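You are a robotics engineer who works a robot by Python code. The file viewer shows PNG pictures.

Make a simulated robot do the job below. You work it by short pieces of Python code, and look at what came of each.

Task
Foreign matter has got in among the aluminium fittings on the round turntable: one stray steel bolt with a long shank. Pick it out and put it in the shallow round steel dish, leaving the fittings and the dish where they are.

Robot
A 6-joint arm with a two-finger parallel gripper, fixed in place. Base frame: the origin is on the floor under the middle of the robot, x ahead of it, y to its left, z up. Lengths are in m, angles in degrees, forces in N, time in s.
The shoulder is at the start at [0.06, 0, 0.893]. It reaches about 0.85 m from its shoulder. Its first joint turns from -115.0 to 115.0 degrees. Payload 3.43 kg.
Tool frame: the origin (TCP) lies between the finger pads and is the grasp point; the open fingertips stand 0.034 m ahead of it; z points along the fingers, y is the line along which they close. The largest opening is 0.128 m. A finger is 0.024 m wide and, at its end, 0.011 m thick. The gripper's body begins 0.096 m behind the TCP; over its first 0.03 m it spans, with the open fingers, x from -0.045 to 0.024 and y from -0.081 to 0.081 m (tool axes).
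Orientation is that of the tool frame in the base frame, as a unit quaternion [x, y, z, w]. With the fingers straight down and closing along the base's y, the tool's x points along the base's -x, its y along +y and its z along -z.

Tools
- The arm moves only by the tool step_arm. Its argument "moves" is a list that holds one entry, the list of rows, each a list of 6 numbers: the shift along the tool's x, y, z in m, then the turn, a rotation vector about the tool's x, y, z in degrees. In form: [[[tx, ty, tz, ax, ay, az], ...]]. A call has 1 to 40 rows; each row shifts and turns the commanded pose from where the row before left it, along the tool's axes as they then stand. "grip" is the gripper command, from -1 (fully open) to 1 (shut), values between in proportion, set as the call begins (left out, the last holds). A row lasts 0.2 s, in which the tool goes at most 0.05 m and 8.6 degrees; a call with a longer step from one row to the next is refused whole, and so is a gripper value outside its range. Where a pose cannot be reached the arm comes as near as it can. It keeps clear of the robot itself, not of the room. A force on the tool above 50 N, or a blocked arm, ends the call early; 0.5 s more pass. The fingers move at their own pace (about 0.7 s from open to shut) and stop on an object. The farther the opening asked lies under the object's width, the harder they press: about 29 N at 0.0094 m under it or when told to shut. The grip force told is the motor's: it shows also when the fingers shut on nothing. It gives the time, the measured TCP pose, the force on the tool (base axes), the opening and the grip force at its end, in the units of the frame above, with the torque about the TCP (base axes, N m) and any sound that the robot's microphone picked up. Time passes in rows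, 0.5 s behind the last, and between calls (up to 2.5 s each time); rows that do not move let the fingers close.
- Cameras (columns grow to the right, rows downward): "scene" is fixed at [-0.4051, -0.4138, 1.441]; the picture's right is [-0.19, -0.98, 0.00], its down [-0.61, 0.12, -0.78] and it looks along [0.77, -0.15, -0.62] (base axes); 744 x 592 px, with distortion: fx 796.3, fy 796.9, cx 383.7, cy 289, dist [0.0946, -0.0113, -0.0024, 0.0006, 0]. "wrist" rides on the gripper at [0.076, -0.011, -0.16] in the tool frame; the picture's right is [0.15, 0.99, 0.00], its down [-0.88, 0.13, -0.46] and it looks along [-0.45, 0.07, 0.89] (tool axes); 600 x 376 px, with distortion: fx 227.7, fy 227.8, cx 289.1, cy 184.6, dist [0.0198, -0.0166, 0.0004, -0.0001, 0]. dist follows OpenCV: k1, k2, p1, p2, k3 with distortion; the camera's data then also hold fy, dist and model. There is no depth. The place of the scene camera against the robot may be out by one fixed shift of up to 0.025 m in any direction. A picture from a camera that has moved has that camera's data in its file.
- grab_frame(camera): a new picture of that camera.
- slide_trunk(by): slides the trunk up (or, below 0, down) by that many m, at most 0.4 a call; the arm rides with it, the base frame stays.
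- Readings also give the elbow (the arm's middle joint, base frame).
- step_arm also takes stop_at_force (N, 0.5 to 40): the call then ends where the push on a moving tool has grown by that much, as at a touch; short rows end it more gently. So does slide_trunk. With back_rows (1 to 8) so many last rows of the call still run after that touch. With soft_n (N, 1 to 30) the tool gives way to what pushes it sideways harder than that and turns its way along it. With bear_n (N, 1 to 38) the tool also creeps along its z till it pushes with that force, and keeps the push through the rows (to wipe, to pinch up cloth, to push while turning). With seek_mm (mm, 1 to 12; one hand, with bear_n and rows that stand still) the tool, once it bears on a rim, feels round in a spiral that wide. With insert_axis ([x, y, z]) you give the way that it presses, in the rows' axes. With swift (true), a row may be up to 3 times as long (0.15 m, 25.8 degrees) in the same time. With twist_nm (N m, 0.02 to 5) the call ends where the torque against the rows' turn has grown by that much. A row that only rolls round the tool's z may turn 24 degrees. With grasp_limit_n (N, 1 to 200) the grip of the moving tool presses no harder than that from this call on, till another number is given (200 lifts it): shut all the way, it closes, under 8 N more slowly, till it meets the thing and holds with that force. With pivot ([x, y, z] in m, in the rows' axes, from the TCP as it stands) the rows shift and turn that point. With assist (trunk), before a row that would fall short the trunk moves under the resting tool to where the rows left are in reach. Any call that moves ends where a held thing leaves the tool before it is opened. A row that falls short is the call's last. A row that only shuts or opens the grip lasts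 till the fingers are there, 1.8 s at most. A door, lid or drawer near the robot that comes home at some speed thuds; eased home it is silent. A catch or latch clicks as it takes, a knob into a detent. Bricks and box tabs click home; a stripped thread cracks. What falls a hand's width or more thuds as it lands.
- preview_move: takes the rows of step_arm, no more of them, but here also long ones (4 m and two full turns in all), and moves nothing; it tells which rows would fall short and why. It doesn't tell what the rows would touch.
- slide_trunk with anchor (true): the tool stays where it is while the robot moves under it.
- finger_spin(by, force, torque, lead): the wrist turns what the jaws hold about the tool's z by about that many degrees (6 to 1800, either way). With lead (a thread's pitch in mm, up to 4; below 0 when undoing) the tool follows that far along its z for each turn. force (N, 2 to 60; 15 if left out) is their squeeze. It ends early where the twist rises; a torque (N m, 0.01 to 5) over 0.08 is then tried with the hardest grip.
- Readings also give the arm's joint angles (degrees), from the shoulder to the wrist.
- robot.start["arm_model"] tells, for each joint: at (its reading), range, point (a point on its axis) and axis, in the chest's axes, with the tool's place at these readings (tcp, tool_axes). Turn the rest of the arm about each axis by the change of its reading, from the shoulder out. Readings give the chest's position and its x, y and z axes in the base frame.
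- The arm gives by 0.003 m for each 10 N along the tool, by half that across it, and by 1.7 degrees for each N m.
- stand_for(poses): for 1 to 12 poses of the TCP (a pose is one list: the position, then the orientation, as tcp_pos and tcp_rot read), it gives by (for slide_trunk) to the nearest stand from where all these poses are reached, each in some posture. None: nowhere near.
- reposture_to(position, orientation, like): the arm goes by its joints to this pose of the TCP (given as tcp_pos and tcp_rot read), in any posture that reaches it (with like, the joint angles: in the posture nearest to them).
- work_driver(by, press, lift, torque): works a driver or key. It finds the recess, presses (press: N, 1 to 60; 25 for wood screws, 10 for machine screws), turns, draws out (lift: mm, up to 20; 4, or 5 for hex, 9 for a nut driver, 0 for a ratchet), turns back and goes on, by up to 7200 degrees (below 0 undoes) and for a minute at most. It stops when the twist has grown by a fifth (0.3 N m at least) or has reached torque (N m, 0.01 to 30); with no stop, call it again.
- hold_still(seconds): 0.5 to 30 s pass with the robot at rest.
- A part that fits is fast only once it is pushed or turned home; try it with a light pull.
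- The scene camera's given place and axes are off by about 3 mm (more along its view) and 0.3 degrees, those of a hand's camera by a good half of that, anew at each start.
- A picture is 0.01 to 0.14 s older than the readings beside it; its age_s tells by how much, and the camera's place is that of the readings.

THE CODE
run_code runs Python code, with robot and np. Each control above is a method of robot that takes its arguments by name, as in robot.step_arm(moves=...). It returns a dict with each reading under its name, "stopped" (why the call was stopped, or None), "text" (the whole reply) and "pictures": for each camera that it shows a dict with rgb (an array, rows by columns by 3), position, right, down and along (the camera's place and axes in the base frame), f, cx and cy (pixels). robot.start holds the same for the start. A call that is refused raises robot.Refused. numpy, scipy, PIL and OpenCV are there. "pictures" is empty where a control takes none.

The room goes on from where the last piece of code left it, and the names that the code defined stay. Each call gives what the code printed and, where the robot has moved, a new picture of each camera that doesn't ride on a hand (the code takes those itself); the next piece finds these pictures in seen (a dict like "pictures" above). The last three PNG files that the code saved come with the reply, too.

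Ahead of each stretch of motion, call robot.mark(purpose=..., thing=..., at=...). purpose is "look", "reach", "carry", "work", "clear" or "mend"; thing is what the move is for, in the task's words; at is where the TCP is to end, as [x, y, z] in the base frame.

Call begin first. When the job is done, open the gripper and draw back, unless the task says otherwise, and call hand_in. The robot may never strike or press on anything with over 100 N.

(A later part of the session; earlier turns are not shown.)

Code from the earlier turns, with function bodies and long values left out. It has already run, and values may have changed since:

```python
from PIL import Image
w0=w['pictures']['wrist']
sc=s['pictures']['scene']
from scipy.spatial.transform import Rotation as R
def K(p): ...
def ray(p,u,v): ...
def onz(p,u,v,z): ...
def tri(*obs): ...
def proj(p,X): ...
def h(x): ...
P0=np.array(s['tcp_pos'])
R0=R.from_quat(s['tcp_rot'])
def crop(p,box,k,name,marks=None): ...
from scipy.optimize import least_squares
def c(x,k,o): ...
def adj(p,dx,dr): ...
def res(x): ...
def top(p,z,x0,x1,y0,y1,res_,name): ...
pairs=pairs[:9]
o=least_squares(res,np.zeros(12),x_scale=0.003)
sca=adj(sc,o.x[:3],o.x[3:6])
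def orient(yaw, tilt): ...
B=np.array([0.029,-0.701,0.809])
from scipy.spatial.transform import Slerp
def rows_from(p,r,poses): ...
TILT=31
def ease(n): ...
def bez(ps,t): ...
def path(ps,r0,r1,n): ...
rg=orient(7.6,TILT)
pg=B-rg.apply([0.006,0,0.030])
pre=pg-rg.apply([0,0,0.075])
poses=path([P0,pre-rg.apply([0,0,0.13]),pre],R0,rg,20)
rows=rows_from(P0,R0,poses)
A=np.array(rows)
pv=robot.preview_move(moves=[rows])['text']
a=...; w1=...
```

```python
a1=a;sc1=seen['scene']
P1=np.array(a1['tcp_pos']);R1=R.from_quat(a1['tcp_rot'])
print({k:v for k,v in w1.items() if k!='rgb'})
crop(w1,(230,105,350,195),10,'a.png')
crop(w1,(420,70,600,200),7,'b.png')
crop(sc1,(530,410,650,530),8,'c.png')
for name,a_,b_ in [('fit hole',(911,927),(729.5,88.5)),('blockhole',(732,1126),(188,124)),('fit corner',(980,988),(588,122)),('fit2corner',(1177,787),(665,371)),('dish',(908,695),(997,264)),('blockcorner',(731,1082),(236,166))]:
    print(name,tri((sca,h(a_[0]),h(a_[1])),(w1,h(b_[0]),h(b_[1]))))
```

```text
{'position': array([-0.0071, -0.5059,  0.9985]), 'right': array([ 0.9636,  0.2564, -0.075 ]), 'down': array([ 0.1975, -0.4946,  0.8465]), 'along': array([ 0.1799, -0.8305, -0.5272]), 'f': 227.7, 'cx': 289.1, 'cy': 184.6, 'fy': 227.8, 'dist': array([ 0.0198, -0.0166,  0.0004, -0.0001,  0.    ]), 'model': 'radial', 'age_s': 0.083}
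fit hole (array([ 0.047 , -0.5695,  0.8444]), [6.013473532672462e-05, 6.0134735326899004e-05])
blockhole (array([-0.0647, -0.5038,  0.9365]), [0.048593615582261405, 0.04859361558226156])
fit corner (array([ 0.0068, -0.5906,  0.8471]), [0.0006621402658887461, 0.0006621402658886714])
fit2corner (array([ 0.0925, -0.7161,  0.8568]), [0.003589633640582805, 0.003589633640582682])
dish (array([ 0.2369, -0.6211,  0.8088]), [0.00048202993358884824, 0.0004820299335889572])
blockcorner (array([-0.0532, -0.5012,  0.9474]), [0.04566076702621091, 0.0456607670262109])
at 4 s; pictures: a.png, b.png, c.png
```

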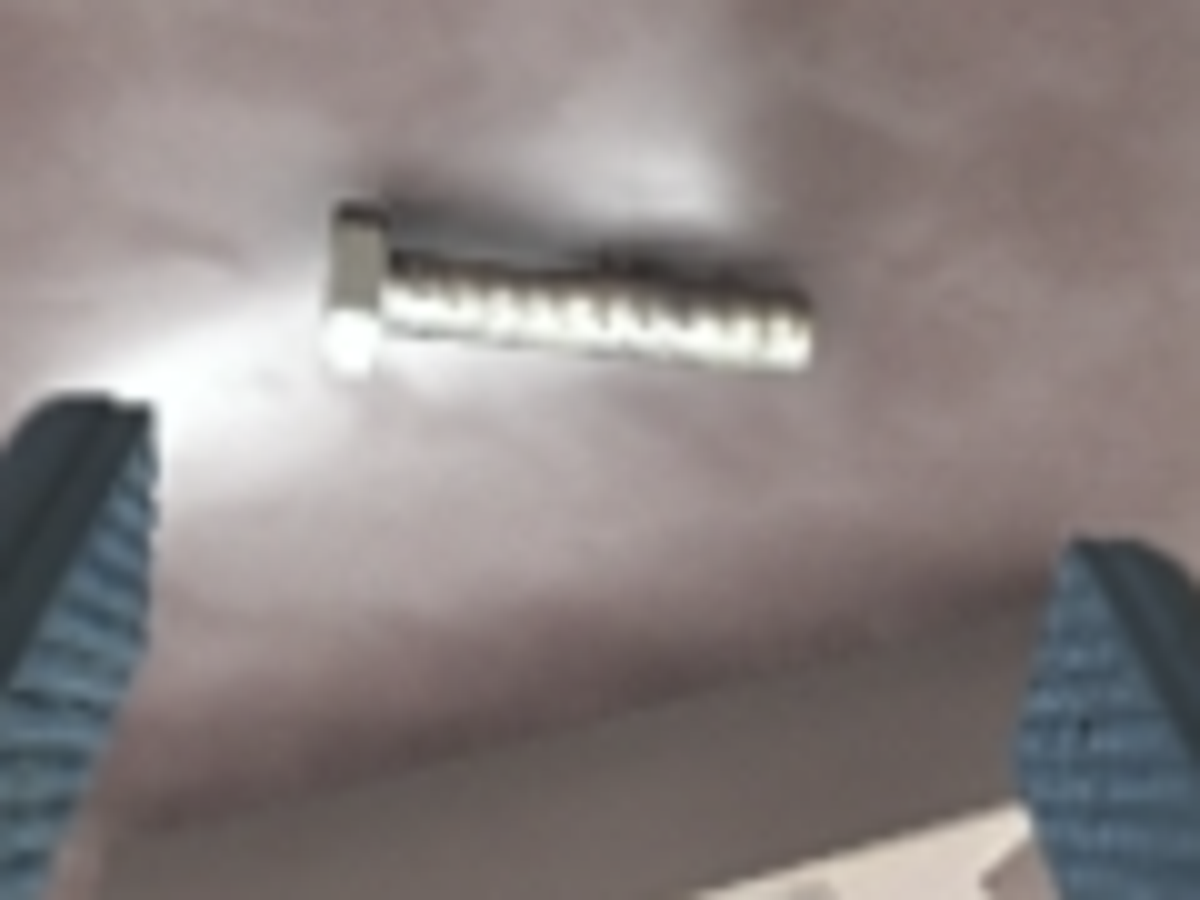

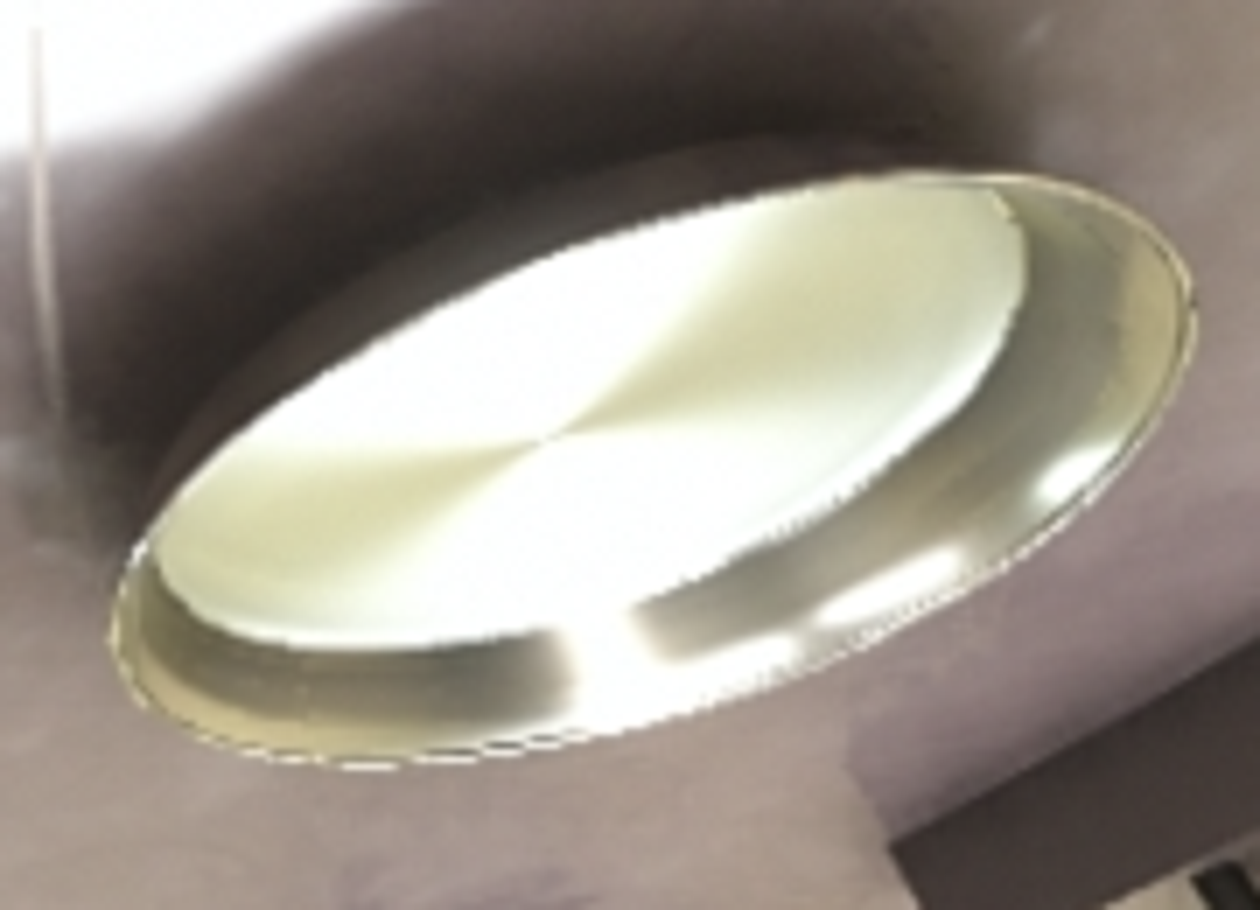

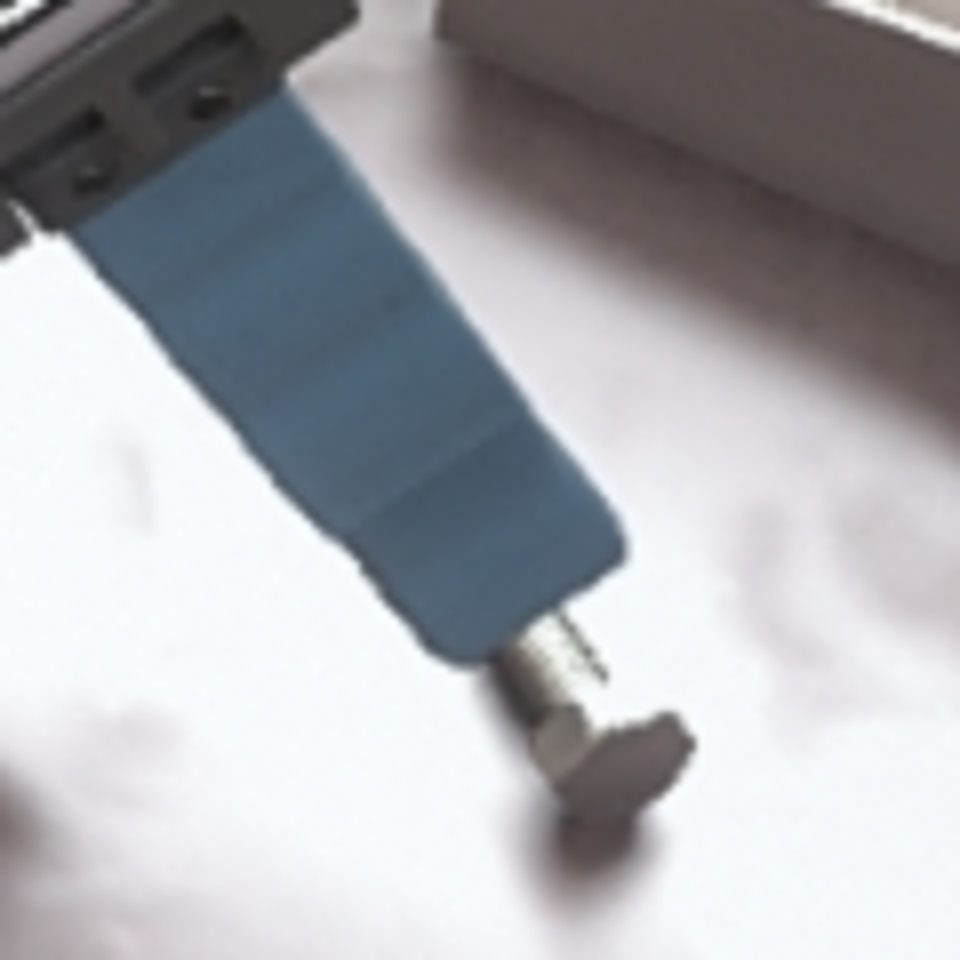

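```python
print('mount by cmd',rg.inv().apply(w1['position']-pre),'by reading',R1.inv().apply(w1['position']-P1),'start',R0.inv().apply(w0['position']-P0),R0.inv().apply(w0['position']-np.array([0.3482,-0.2732,1.0641])))
def Rc(p): return R.from_matrix(np.stack([p['right'],p['down'],p['along']],1))
print((R.from_quat([0,1,0,0]).inv()*Rc(w0)).as_rotvec(degrees=True),(rg.inv()*Rc(w1)).as_rotvec(degrees=True),(R1.inv()*Rc(w1)).as_rotvec(degrees=True))
feat={}
for i,(u,v) in enumerate(pairs): feat['p%d'%i]={'s':u,'w0':v}
feat['head']={'s':(c(545,8,540),c(610,8,430)),'w1':(c(328,10,230),c(290,10,105))}
feat['tip']={'s':(c(301,8,540),c(260,8,430)),'w1':(c(812,10,230),c(331,10,105))}
feat['fithole']={'s':(h(911),h(927)),'w1':(h(729.5),h(88.5))}
feat['fitcorner']={'s':(h(980),h(988)),'w1':(h(588),h(122))}
feat['dish']={'s':(c(820,5,290),c(638,5,220)),'w0':(c(393,6,0),c(8,6,0)),'w1':(c(553,7,420),c(437,7,70))}
for k in('head','tip','dish'): print(k,tri((sca,*feat[k]['s']),(w1,*feat[k]['w1'])))
print('dish w0-w1',tri((w0,*feat['dish']['w0']),(w1,*feat['dish']['w1'])))
fp=np.array([pre+rg.apply([x,y,0.034]) for y in(-0.04,-0.051,0.04,0.051) for x in(-0.012,0.012)])
crop(w1,(230,105,350,195),10,'a.png',proj(w1,fp))
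q=dict(sca);q['rgb']=sc1['rgb']
crop(q,(530,410,650,530),8,'c.png',proj(q,fp))
crop(sc,(400,360,660,540),5,'b.png')
```

```text
mount by cmd [ 0.0783 -0.01   -0.1595] by reading [ 0.0757 -0.0092 -0.1597] start [ 0.0753 -0.0101 -0.1583] [ 0.0753 -0.0114 -0.1597]
[-22.3334 -19.2209  79.9048] [-22.5875 -19.3976  79.8794] [-22.3895 -19.238   79.8622]
head (array([-0.0013, -0.7028,  0.8125]), [4.759752878434709e-05, 4.759752878433228e-05])
tip (array([ 0.0557, -0.6972,  0.8064]), [0.00039149813660701747, 0.0003914981366070324])
dish (array([ 0.2361, -0.6206,  0.8099]), [0.0005188843961939194, 0.0005188843961940161])
dish w0-w1 (array([ 0.2326, -0.6194,  0.812 ]), [3.242532382801076e-05, 3.242532382774801e-05])
at 4 s; pictures: a.png, c.png, b.png
```

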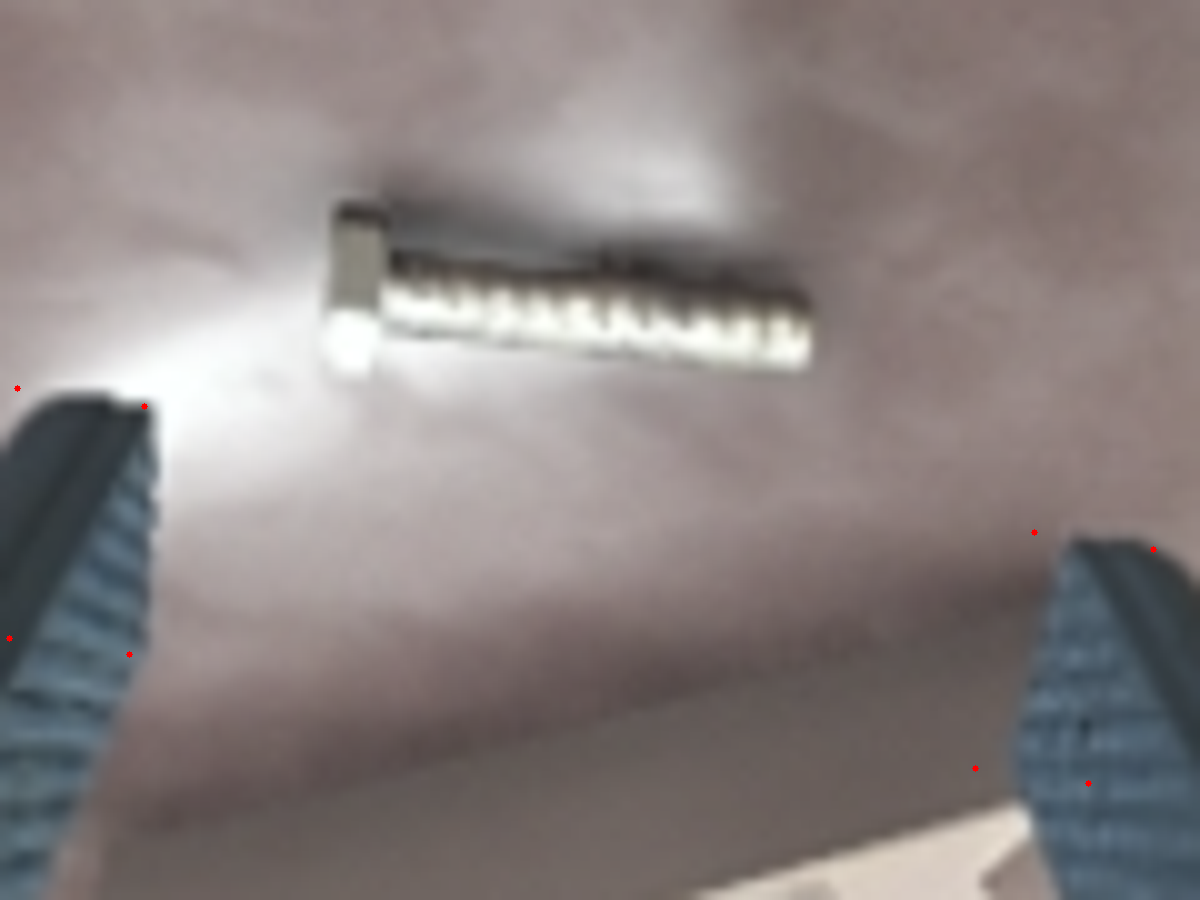

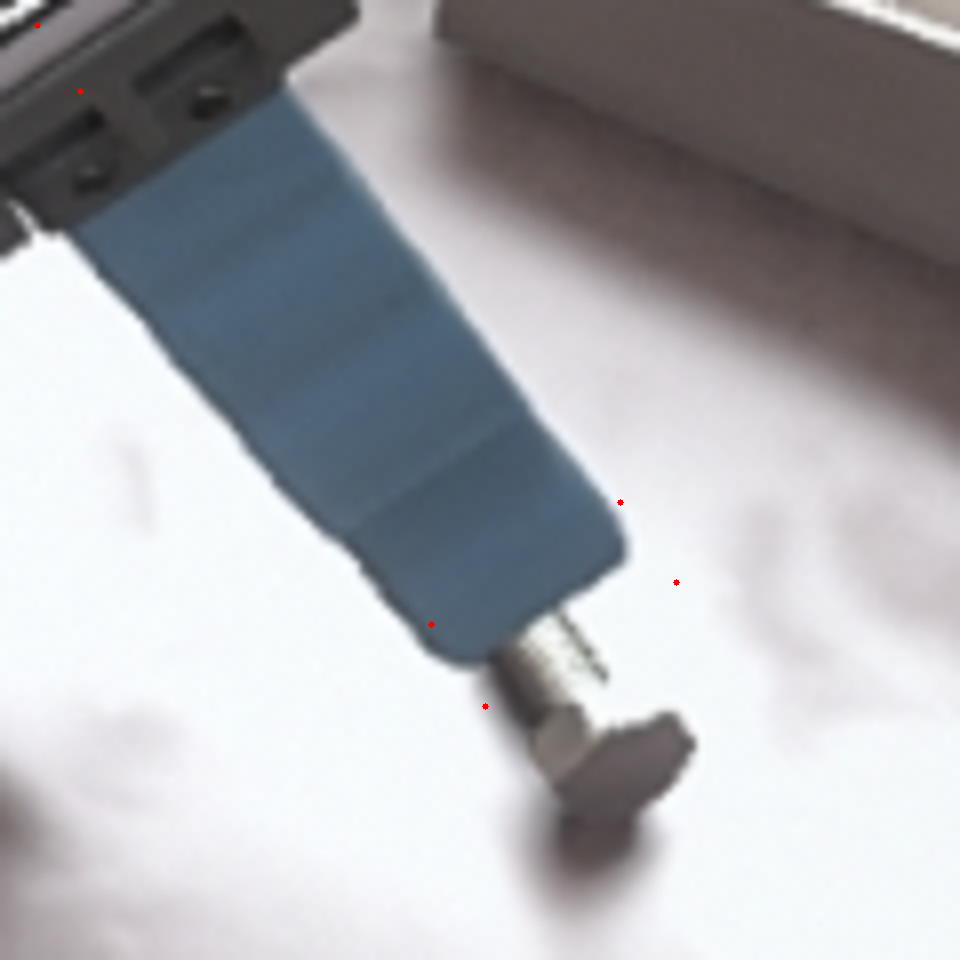

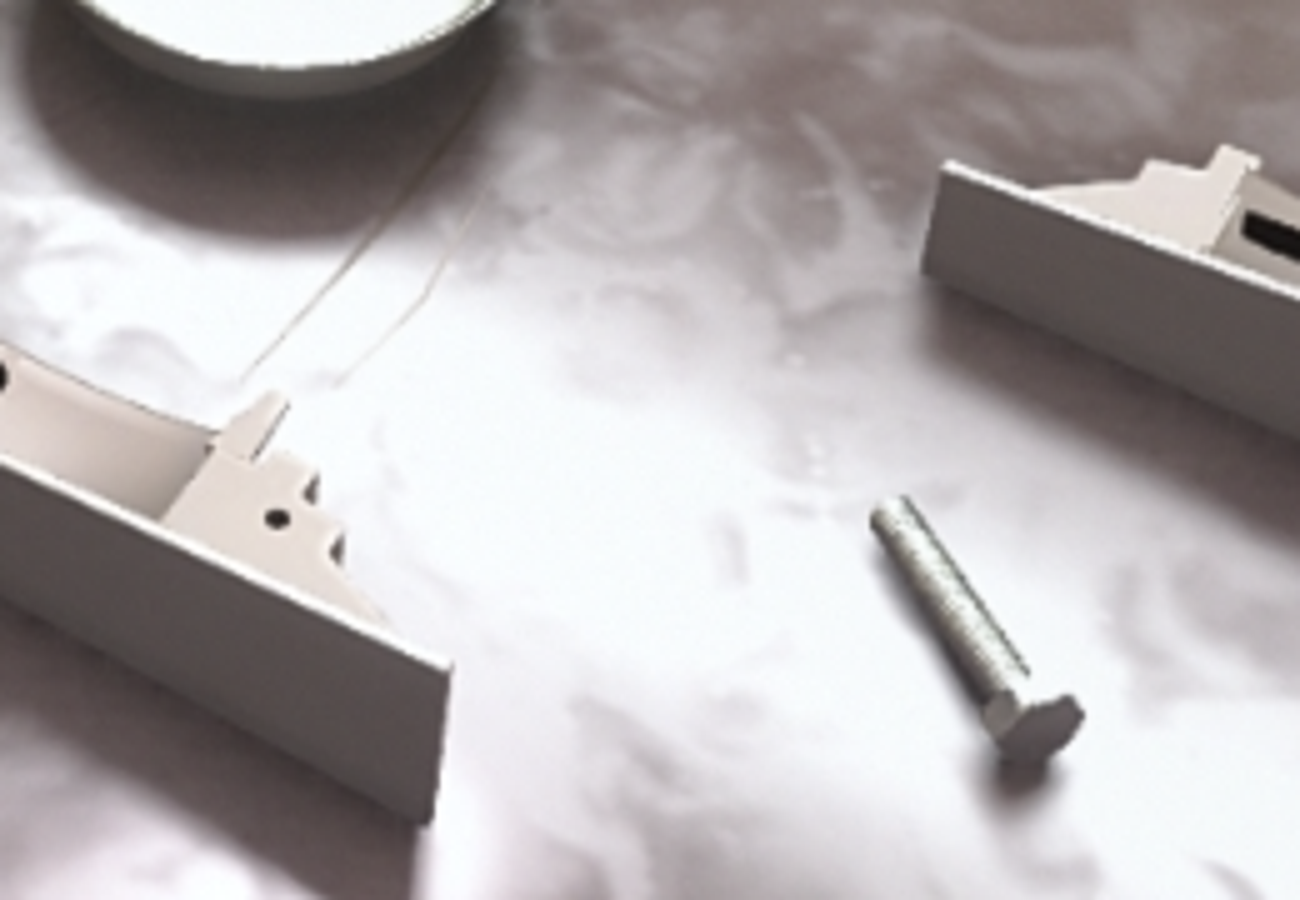

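```python
feat['kink']={'s':(c(427,5,400),c(296,5,360)),'w1':(h(810),h(210))}
feat['fithole']['s']=(c(278,5,400),c(519,5,360))
feat['fitcorner']['s']=(c(453,5,400),c(662,5,360))
MOUNT=np.array([0.076,-0.011,-0.16]);RM=R.from_quat([0,1,0,0]).inv()*Rc(w0)
views={'w0':w0,'w1':w1};reads={'w0':P0,'w1':P1}
def toolpose(p): r=Rc(p)*RM.inv(); return np.array(p['position'])-r.apply(MOUNT),r
for k in views: print(k,toolpose(views[k])[0],reads[k])
# tool-frame points seen: (view for tool pose, camera, point, pixel, sigma)
tobs=[('w0','s',[0.012,0.064,0.034],(c(208,6,0),c(1010,6,0)),1.2),('w0','s',[-0.012,0.064,0.034],(c(229,6,0),c(940,6,0)),1.2),('w0','s',[0.012,-0.064,0.034],(c(1025,6,0),c(942,6,0)),1.2),
('w1','s',[0,-0.050,0.034],(c(552,8,530),c(615,8,410)),1.0),
('w1','w1',[0.012,-0.04,0.034],(c(160,10,230),c(400,10,105)),1.0),('w1','w1',[0.012,0.04,0.034],(c(1062,10,230),c(532,10,105)),1.0),
('w1','w1',[-0.012,-0.04,0.034],(c(152,10,230),c(645,10,105)),1.0),('w1','w1',[-0.012,0.04,0.034],(c(1005,10,230),c(760,10,105)),1.0)]
def build(x):
    cams={'s':adj(sc,x[:3],x[3:6])};T={}
    for i,k in enumerate(views):
        p,r=toolpose(views[k]);d=x[12+6*i:18+6*i]
        p=p+d[:3];r=R.from_rotvec(d[3:])*r;T[k]=(p,r)
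        M=(r*R.from_rotvec(x[9:12])*RM).as_matrix()
        q=dict(views[k]);q['position']=p+r.apply(MOUNT+x[6:9]);q['right'],q['down'],q['along']=M.T;cams[k]=q
    return cams,T
def fit():
    n=12+6*len(views);names=list(feat)
    x0=np.zeros(n);x0[:6]=o.x[:6];cams,_=build(x0)
    x0=np.concatenate([x0]+[tri(*[(cams[v],*uv) for v,uv in feat[f].items()])[0] for f in names])
    def rs(x):
        cams,T=build(x);X=dict(zip(names,x[n:].reshape(-1,3)));r=[]
        for f in names:
            for v,uv in feat[f].items(): r+=list((proj(cams[v],X[f])[0]-uv)/0.6)
        for tv,cv,pt,uv,sg in tobs: r+=list((proj(cams[cv],T[tv][0]+T[tv][1].apply(pt))[0]-uv)/sg)
        zz=np.array([X['p%d'%i][2] for i in(1,2,3,4,5,6,8)]);r+=list((zz-zz.mean())/0.0007)
        r.append((X['kink'][2]-X['p0'][2])/0.001)
        r+=list(x[:3]/0.014)+list(x[3:6]/np.radians(0.25))+list(x[6:9]/0.0015)+list(x[9:12]/np.radians(0.17))
        for i,k in enumerate(views):
            d=x[12+6*i:18+6*i];r+=list(d[:3]/0.001)+list(d[3:]/np.radians(0.1))+list((T[k][0]-reads[k])/0.001)
        return np.array(r)
    oo=least_squares(rs,x0,x_scale=0.003);cams,T=build(oo.x)
    sd=np.sqrt(np.diag(np.linalg.inv(oo.jac.T@oo.jac)))
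    X=dict(zip(names,oo.x[n:].reshape(-1,3)))
    print(oo.cost,oo.x[:n])
    for f,e in zip(names,sd[n:].reshape(-1,3)): print(f,X[f],e)
    for k in T: print(k,T[k][0])
    return cams,T,X
cams,T,X=fit()
d=X['tip']-X['head'];print(np.linalg.norm(d),np.degrees(np.arctan2(d[1],d[0])),np.degrees(np.arcsin(d[2]/np.linalg.norm(d))))
rim={'s':[(c(u,5,290),c(v,5,220)) for u,v in[(562,580),(810,412),(1090,590),(830,768),(650,452),(1000,467),(640,708),(1010,722)]],
'w1':[(c(u,7,420),c(v,7,70)) for u,v in[(112,640),(370,767),(800,668),(1090,500),(1194,310),(940,174),(600,238),(300,390)]],
'w0':[(c(u,6,0),c(v,6,0)) for u,v in[(112,10),(210,182),(420,279),(540,215),(590,80)]]}
def circ(pts,x0):
    def r(x): return [np.linalg.norm(onz(cams[k],*uv,x[2])[:2]-x[:2])-x[3] for k in pts for uv in pts[k]]
    oo=least_squares(r,x0);return oo.x,np.abs(oo.fun).max()
print('rim',circ(rim,[0.24,-0.62,0.83,0.06]))
fl={'s':[(c(u,5,290),c(v,5,220)) for u,v in[(600,630),(680,525),(820,490),(960,537),(1040,650)]],'w1':[(c(u,7,420),c(v,7,70)) for u,v in[(160,570),(350,650),(640,600),(900,455),(1027,260)]]}
print('floor',circ(fl,[0.24,-0.62,0.81,0.05]))
```

```text
w0 [ 0.3489 -0.2738  1.0638] [ 0.3482 -0.2745  1.0655]
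w1 [ 0.0236 -0.6511  0.9012] [ 0.0216 -0.6509  0.9012]
6.216932876205686 [-0.01   -0.001  -0.0084  0.0031 -0.0006 -0.0035  0.0002 -0.0007  0.0006
 -0.0008  0.0005  0.0009 -0.0004 -0.0003  0.0006  0.0003  0.0001  0.0003
 -0.0009  0.      0.0002 -0.     -0.0004 -0.0002]
p0 [ 0.3296 -0.5479  0.801 ] [0.0016 0.0012 0.0017]
p1 [ 0.3371 -0.489   0.8319] [0.0015 0.001  0.0014]
p2 [ 0.3773 -0.5331  0.8319] [0.0017 0.0011 0.0015]
p3 [ 0.4207 -0.6159  0.8318] [0.0019 0.0014 0.0015]
p4 [ 0.2586 -0.4387  0.8319] [0.0013 0.0009 0.0014]
p5 [ 0.4298 -0.7671  0.8317] [0.0022 0.0019 0.0015]
p6 [ 0.2579 -0.25    0.8317] [0.0012 0.0009 0.0014]
p7 [ 0.2598 -0.2919  0.8727] [0.0011 0.0009 0.0014]
p8 [ 0.4706 -0.369   0.8317] [0.002  0.0011 0.0015]
head [-0.0027 -0.7043  0.8104] [0.001  0.0014 0.0016]
tip [ 0.0547 -0.6988  0.8042] [0.0012 0.0015 0.0019]
fithole [ 0.0464 -0.5706  0.8417] [0.0013 0.0011 0.0023]
fitcorner [ 0.0057 -0.5914  0.8469] [0.0009 0.0011 0.0016]
dish [ 0.2316 -0.6199  0.8118] [0.0015 0.0012 0.0015]
kink [ 0.1289 -0.6273  0.801 ] [0.0015 0.0013 0.0018]
w0 [ 0.3485 -0.2741  1.0644]
w1 [ 0.0227 -0.6511  0.9015]
0.058022041711939844 5.402761946520562 -6.171103067621426
rim (array([ 0.2309, -0.6199,  0.8298,  0.0595]), np.float64(0.0016778143866261336))
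floor (array([ 0.2318, -0.6201,  0.8123,  0.0502]), np.float64(0.0015848615508154001))
at 4 s; pictures: none, as the robot has not moved
```

```python
YAW=6.0
rg=orient(YAW,TILT)
out=np.array([np.sin(np.radians(YAW)),-np.cos(np.radians(YAW)),0])
Bm=np.array([0.026,-0.7016,0.8073])
corner=np.array([Bm[0],Bm[1],0.8015])-out*0.002
pg=corner-rg.apply([0.012,0,0.034])
pc,rc=T['w1']
sl=Slerp([0,1],R.concatenate([rc,rg]))
n=16
poses=[(pc+(pg-pc)*t,sl(t)) for t in np.arange(1,n+1)/n]
rows=rows_from(pc,rc,poses)
pv=robot.preview_move(moves=[rows])['text'];print(pv,pg)
if 'every row' in pv:
    robot.mark(purpose='reach',thing='stray steel bolt',at=[float(v) for v in pg])
    a2=robot.step_arm(moves=[rows],stop_at_force=4);print(a2['text'])
    w2=robot.grab_frame(camera='wrist')['pictures']['wrist']
    print(toolpose(w2)[0])
    Image.fromarray(w2['rgb']).resize((1200,752),Image.LANCZOS).save('w2.png')
    crop(w2,(230,115,350,205),10,'a.png')
```

```text
every row is in reach [ 0.025  -0.6924  0.8368]
time: 8.1
tcp_pos: [0.0247, -0.6927, 0.8341]
tcp_rot: [0.646, 0.716, -0.179, 0.196]
force: [-0.1, -0.8, -0.1]
torque: [-0.01, 0.01, -0.01]
grip_width: 0.08
finger_force: 0.1
joint angles: [94.8, 54.5, 0.0, 39.5, 6.4, 55.8, -12.8]
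elbow: [0.0348, -0.2646, 1.0371]
joints allow a turn about the tool's z of: [180.0, -160.0]
trunk travel left (down, up): [-0.573, 0.417]
chest position: [-0.0009, 0.001, 0.8933]
chest axes: [[1.0, 0.0, 0.0], [0.0, 1.0, 0.0001], [0.0, -0.0001, 1.0]]
[ 0.0257 -0.6938  0.8359]
at 8 s; pictures: scene, w2.png, a.png
```

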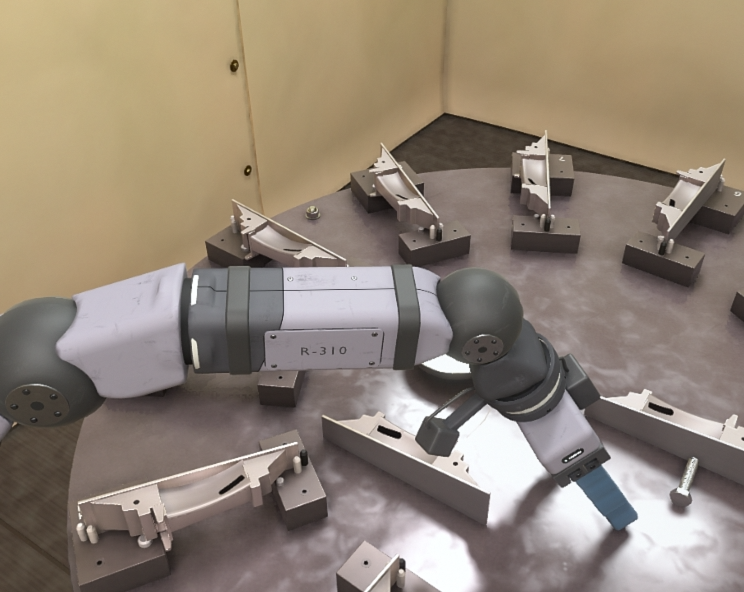

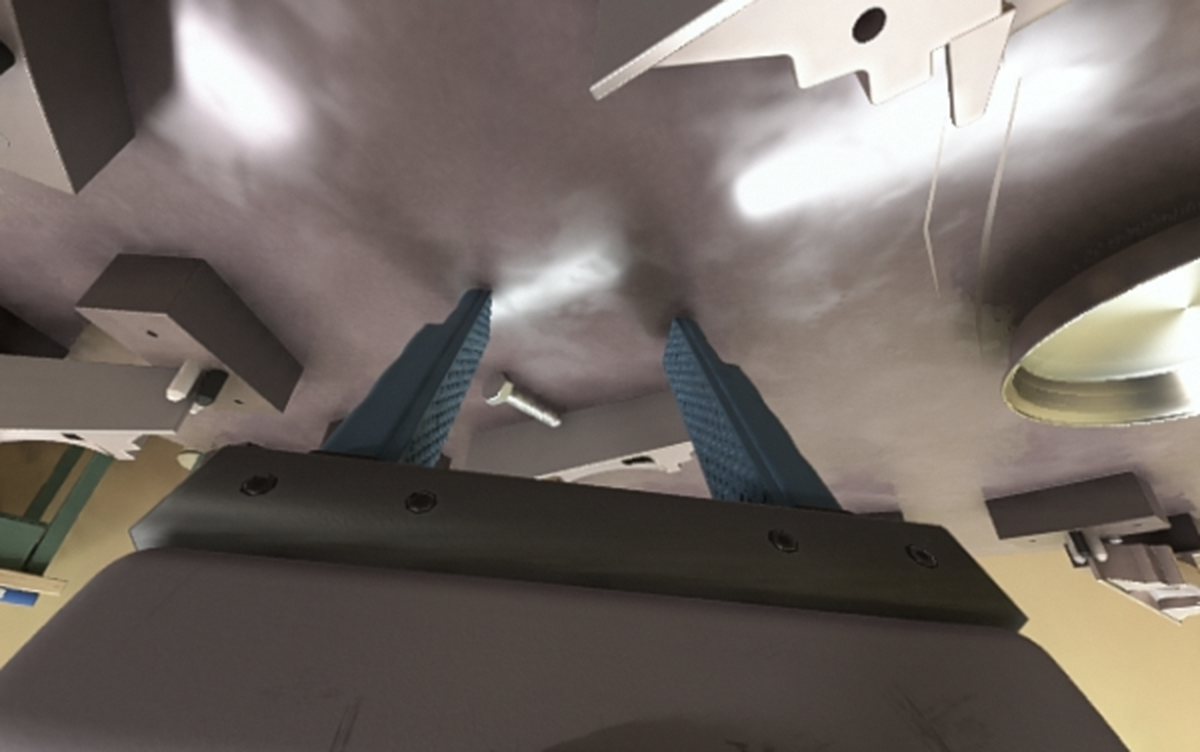

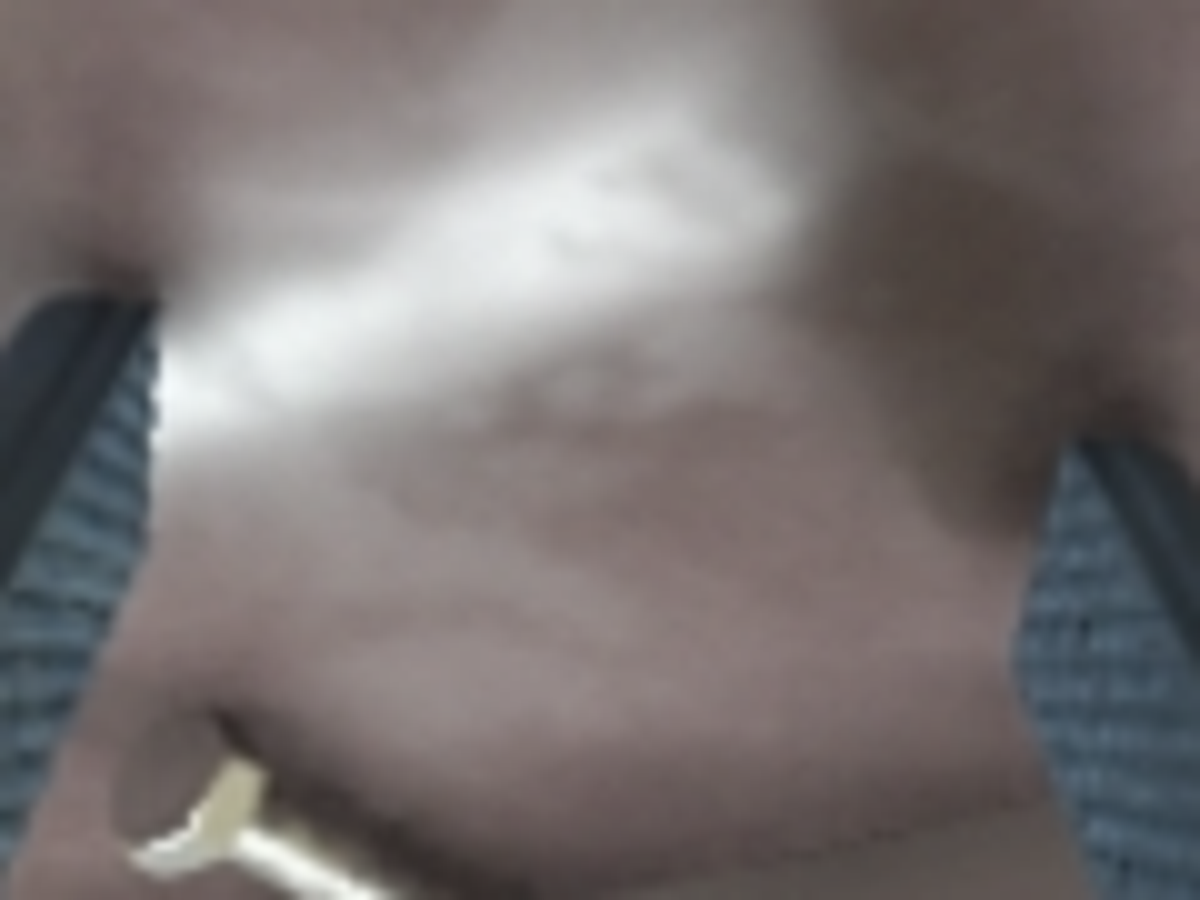

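```python
sc2=seen['scene']
g=robot.grab_frame(camera='scene');sc2b=g['pictures']['scene']
w2b=robot.grab_frame(camera='wrist')['pictures']['wrist']
print(w2['position'],w2b['position'],a2['stopped'])
crop(sc2b,(590,420,744,550),8,'b.png')
crop(w2b,(225,170,305,230),14,'a.png')
dd=np.abs(sc2b['rgb'].astype(int)-sc['rgb'].astype(int)).max(2)
Image.fromarray(np.clip(dd*3,0,255).astype(np.uint8)).save('c.png')
print(np.abs(sc2b['rgb'].astype(int)-sc2['rgb'])[450:515,660:705].max(),np.abs(w2b['rgb'].astype(int)-w2['rgb'])[180:220,235:290].max())
```

```text
[ 0.0003 -0.5483  0.9342] [ 0.0003 -0.5483  0.9342] None
5 20
at 8 s; pictures: b.png, a.png, c.png
```

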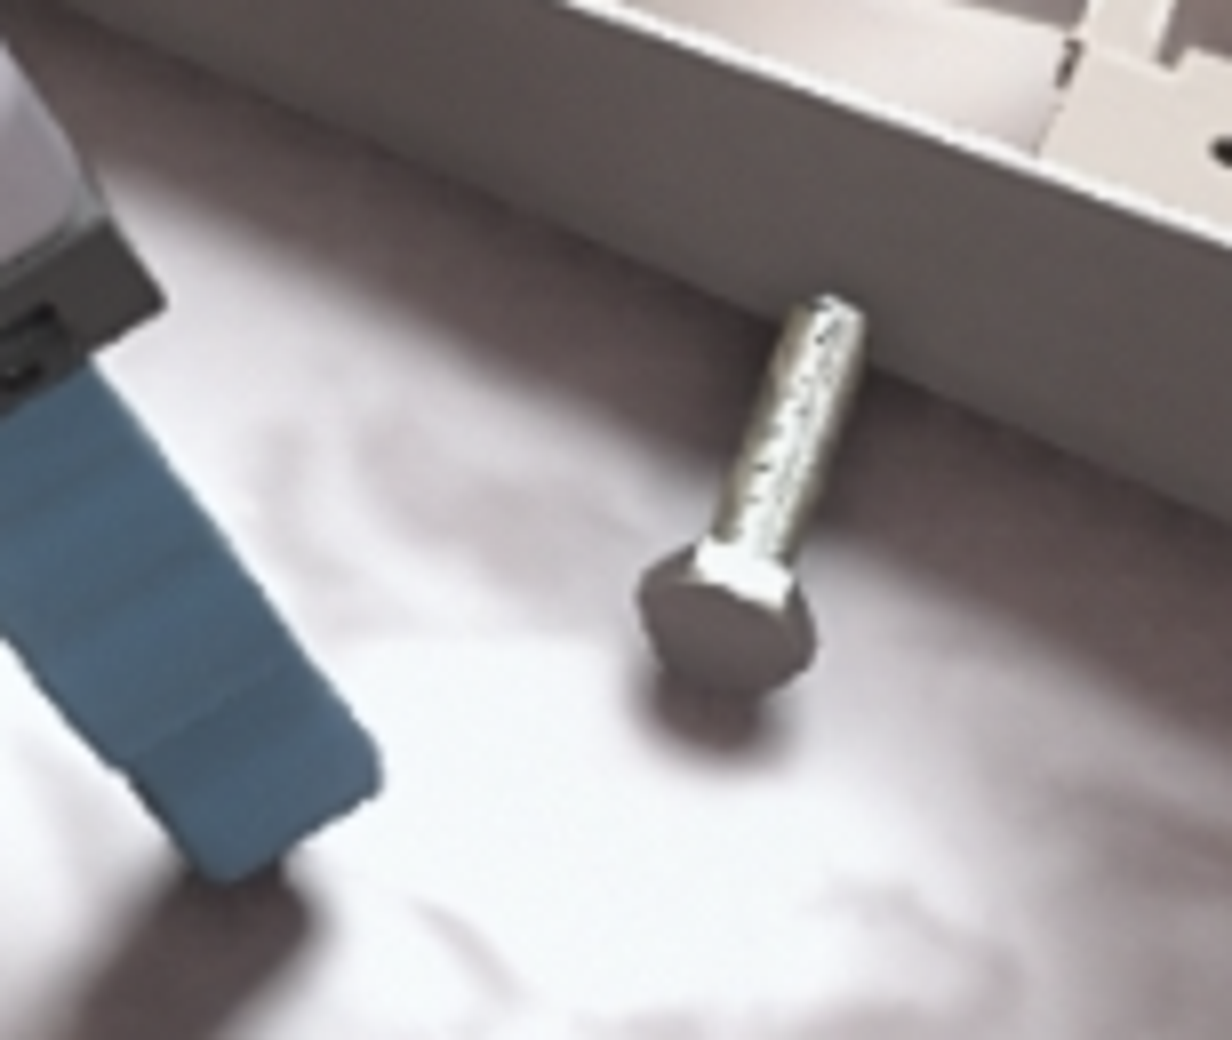

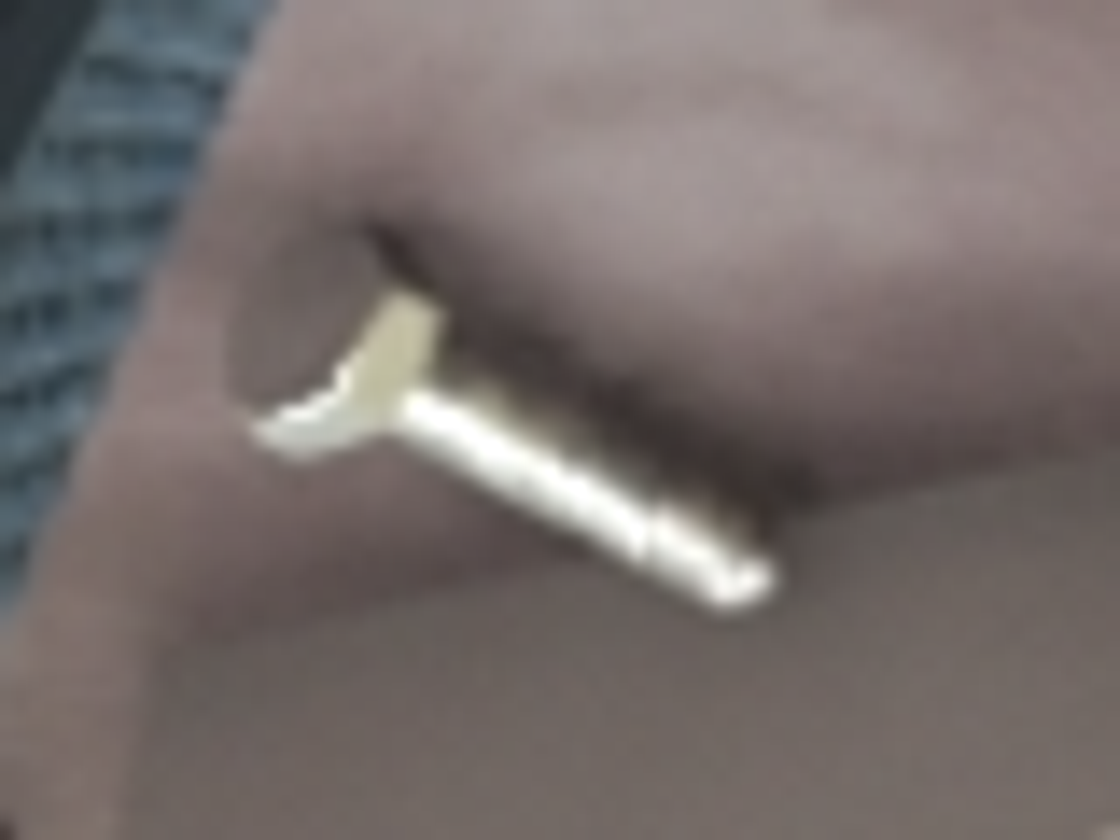

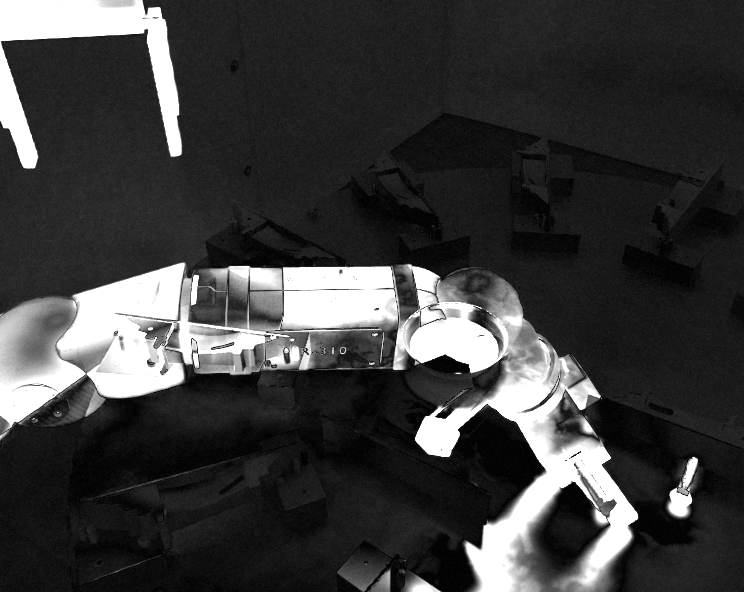

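```python
views['w2']=w2b;reads['w2']=np.array(a2['tcp_pos'])
feat['head2']={'s':(c(728,8,590),c(640,8,420)),'w2':(c(308,14,225),c(325,14,170))}
feat['tip2']={'s':(c(827,8,590),c(325,8,420)),'w2':(c(742,14,225),c(553,14,170))}
feat['kink']['w2']=(h(927),h(230))
feat['fithole']['w2']=(h(869),h(24))
feat['fitcorner']['w2']=(h(597),h(100))
feat['dish']['w2']=(h(1188),h(308))
feat['bh']={'w1':(h(254),h(277)),'w2':(h(152),h(334))}
feat['bc']={'w1':(h(199),h(254)),'w2':(h(76),h(307))}
feat['bc2']={'w1':(h(236),h(167)),'w2':(h(75),h(194))}
feat['bb']={'w1':(h(292),h(221)),'w2':(h(204),h(259))}
tobs.append(('w2','s',[0,-0.050,0.034],(c(310,8,590),c(838,8,420)),1.0))
cams,T,X=fit()
d=X['tip2']-X['head2'];print(np.linalg.norm(d),np.degrees(np.arctan2(d[1],d[0])),np.degrees(np.arcsin(d[2]/np.linalg.norm(d))))
S=cams['s']
for uv in [(c(922,5,400),c(272,5,360)),(c(450,8,590),c(172,8,420)),(c(880,8,590),c(367,8,420)),(c(1230,8,590),c(520,8,420))]: print('wall foot',onz(S,*uv,0.8))
for uv in [(c(160,14,225),c(650,14,170)),(c(820,14,225),c(515,14,170)),(c(1110,14,225),c(452,14,170))]: print('wall foot w',onz(cams['w2'],*uv,0.8))
for z in (0.84,0.845,0.85): print('wall top',onz(S,c(945,5,400),c(166,5,360),z),onz(S,c(1230,8,590),c(247,8,420),z))
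q=dict(S);q['rgb']=sc2b['rgb'];top(q,0.806,-0.08,0.16,-0.9,-0.65,0.0003,'top.png')
top(cams['w2'],0.806,-0.08,0.16,-0.9,-0.65,0.0003,'top2.png')
top(cams['w1'],0.80,-0.25,0.35,-1.05,-0.45,0.0007,'top3.png')
```

```text
10.514924542378978 [-0.0105 -0.0012 -0.0086  0.0036 -0.001  -0.0036  0.0004 -0.0007  0.0005
 -0.0008  0.0001  0.0008 -0.0004 -0.0002  0.0006  0.0004  0.0002  0.0003
 -0.0009 -0.0001  0.      0.0001 -0.0004 -0.0004 -0.0005  0.0007 -0.0007
 -0.0003  0.      0.0002]
p0 [ 0.3297 -0.5481  0.8006] [0.0015 0.0011 0.0015]
p1 [ 0.3371 -0.4891  0.8318] [0.0014 0.0009 0.0013]
p2 [ 0.3774 -0.5332  0.8317] [0.0016 0.001  0.0013]
p3 [ 0.4208 -0.616   0.8317] [0.0018 0.0013 0.0013]
p4 [ 0.2586 -0.4388  0.8318] [0.0012 0.0008 0.0013]
p5 [ 0.4298 -0.7672  0.8316] [0.002  0.0017 0.0013]
p6 [ 0.2579 -0.2499  0.8316] [0.0012 0.0009 0.0013]
p7 [ 0.2598 -0.2919  0.8726] [0.0011 0.0008 0.0014]
p8 [ 0.4708 -0.369   0.8315] [0.0019 0.0011 0.0014]
head [-0.0028 -0.7044  0.81  ] [0.0009 0.0012 0.0015]
tip [ 0.0546 -0.699   0.8038] [0.0012 0.0013 0.0017]
fithole [ 0.0464 -0.5707  0.841 ] [0.0011 0.0008 0.0018]
fitcorner [ 0.0058 -0.5917  0.8462] [0.0007 0.0009 0.0013]
dish [ 0.2316 -0.6201  0.8117] [0.0013 0.0009 0.0012]
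kink [ 0.129  -0.627   0.8005] [0.0014 0.0011 0.0016]
head2 [-0.0074 -0.7736  0.8089] [0.0009 0.0013 0.0013]
tip2 [ 0.0347 -0.809   0.8057] [0.001  0.0015 0.0014]
bh [-0.1474 -0.7386  0.8327] [0.0031 0.0044 0.0027]
bc [-0.1733 -0.7316  0.8304] [0.0034 0.004  0.0026]
bc2 [-0.1325 -0.6642  0.8311] [0.0024 0.0025 0.0024]
bb [-0.1352 -0.7219  0.8016] [0.0032 0.0045 0.0037]
w0 [ 0.3485 -0.274   1.0644]
w1 [ 0.0227 -0.6512  0.9013]
w2 [ 0.0252 -0.6932  0.8352]
0.05510854462379193 -40.07857629218906 -3.2996988887177827
wall foot [ 0.1167 -0.7321  0.8   ]
wall foot [ 0.0704 -0.7788  0.8   ]
wall foot [ 0.0322 -0.8159  0.8   ]
wall foot [ 0.0039 -0.8446  0.8   ]
wall foot w [-0.0178 -0.8654  0.8   ]
wall foot w [ 0.041 -0.809  0.8  ]
wall foot w [ 0.0626 -0.7875  0.8   ]
wall top [ 0.1095 -0.7278  0.84  ] [ 0.013  -0.8386  0.84  ]
wall top [ 0.1051 -0.7251  0.845 ] [ 0.0094 -0.835   0.845 ]
wall top [ 0.1006 -0.7225  0.85  ] [ 0.0058 -0.8315  0.85  ]
at 8 s; pictures: top.png, top2.png, top3.png
```

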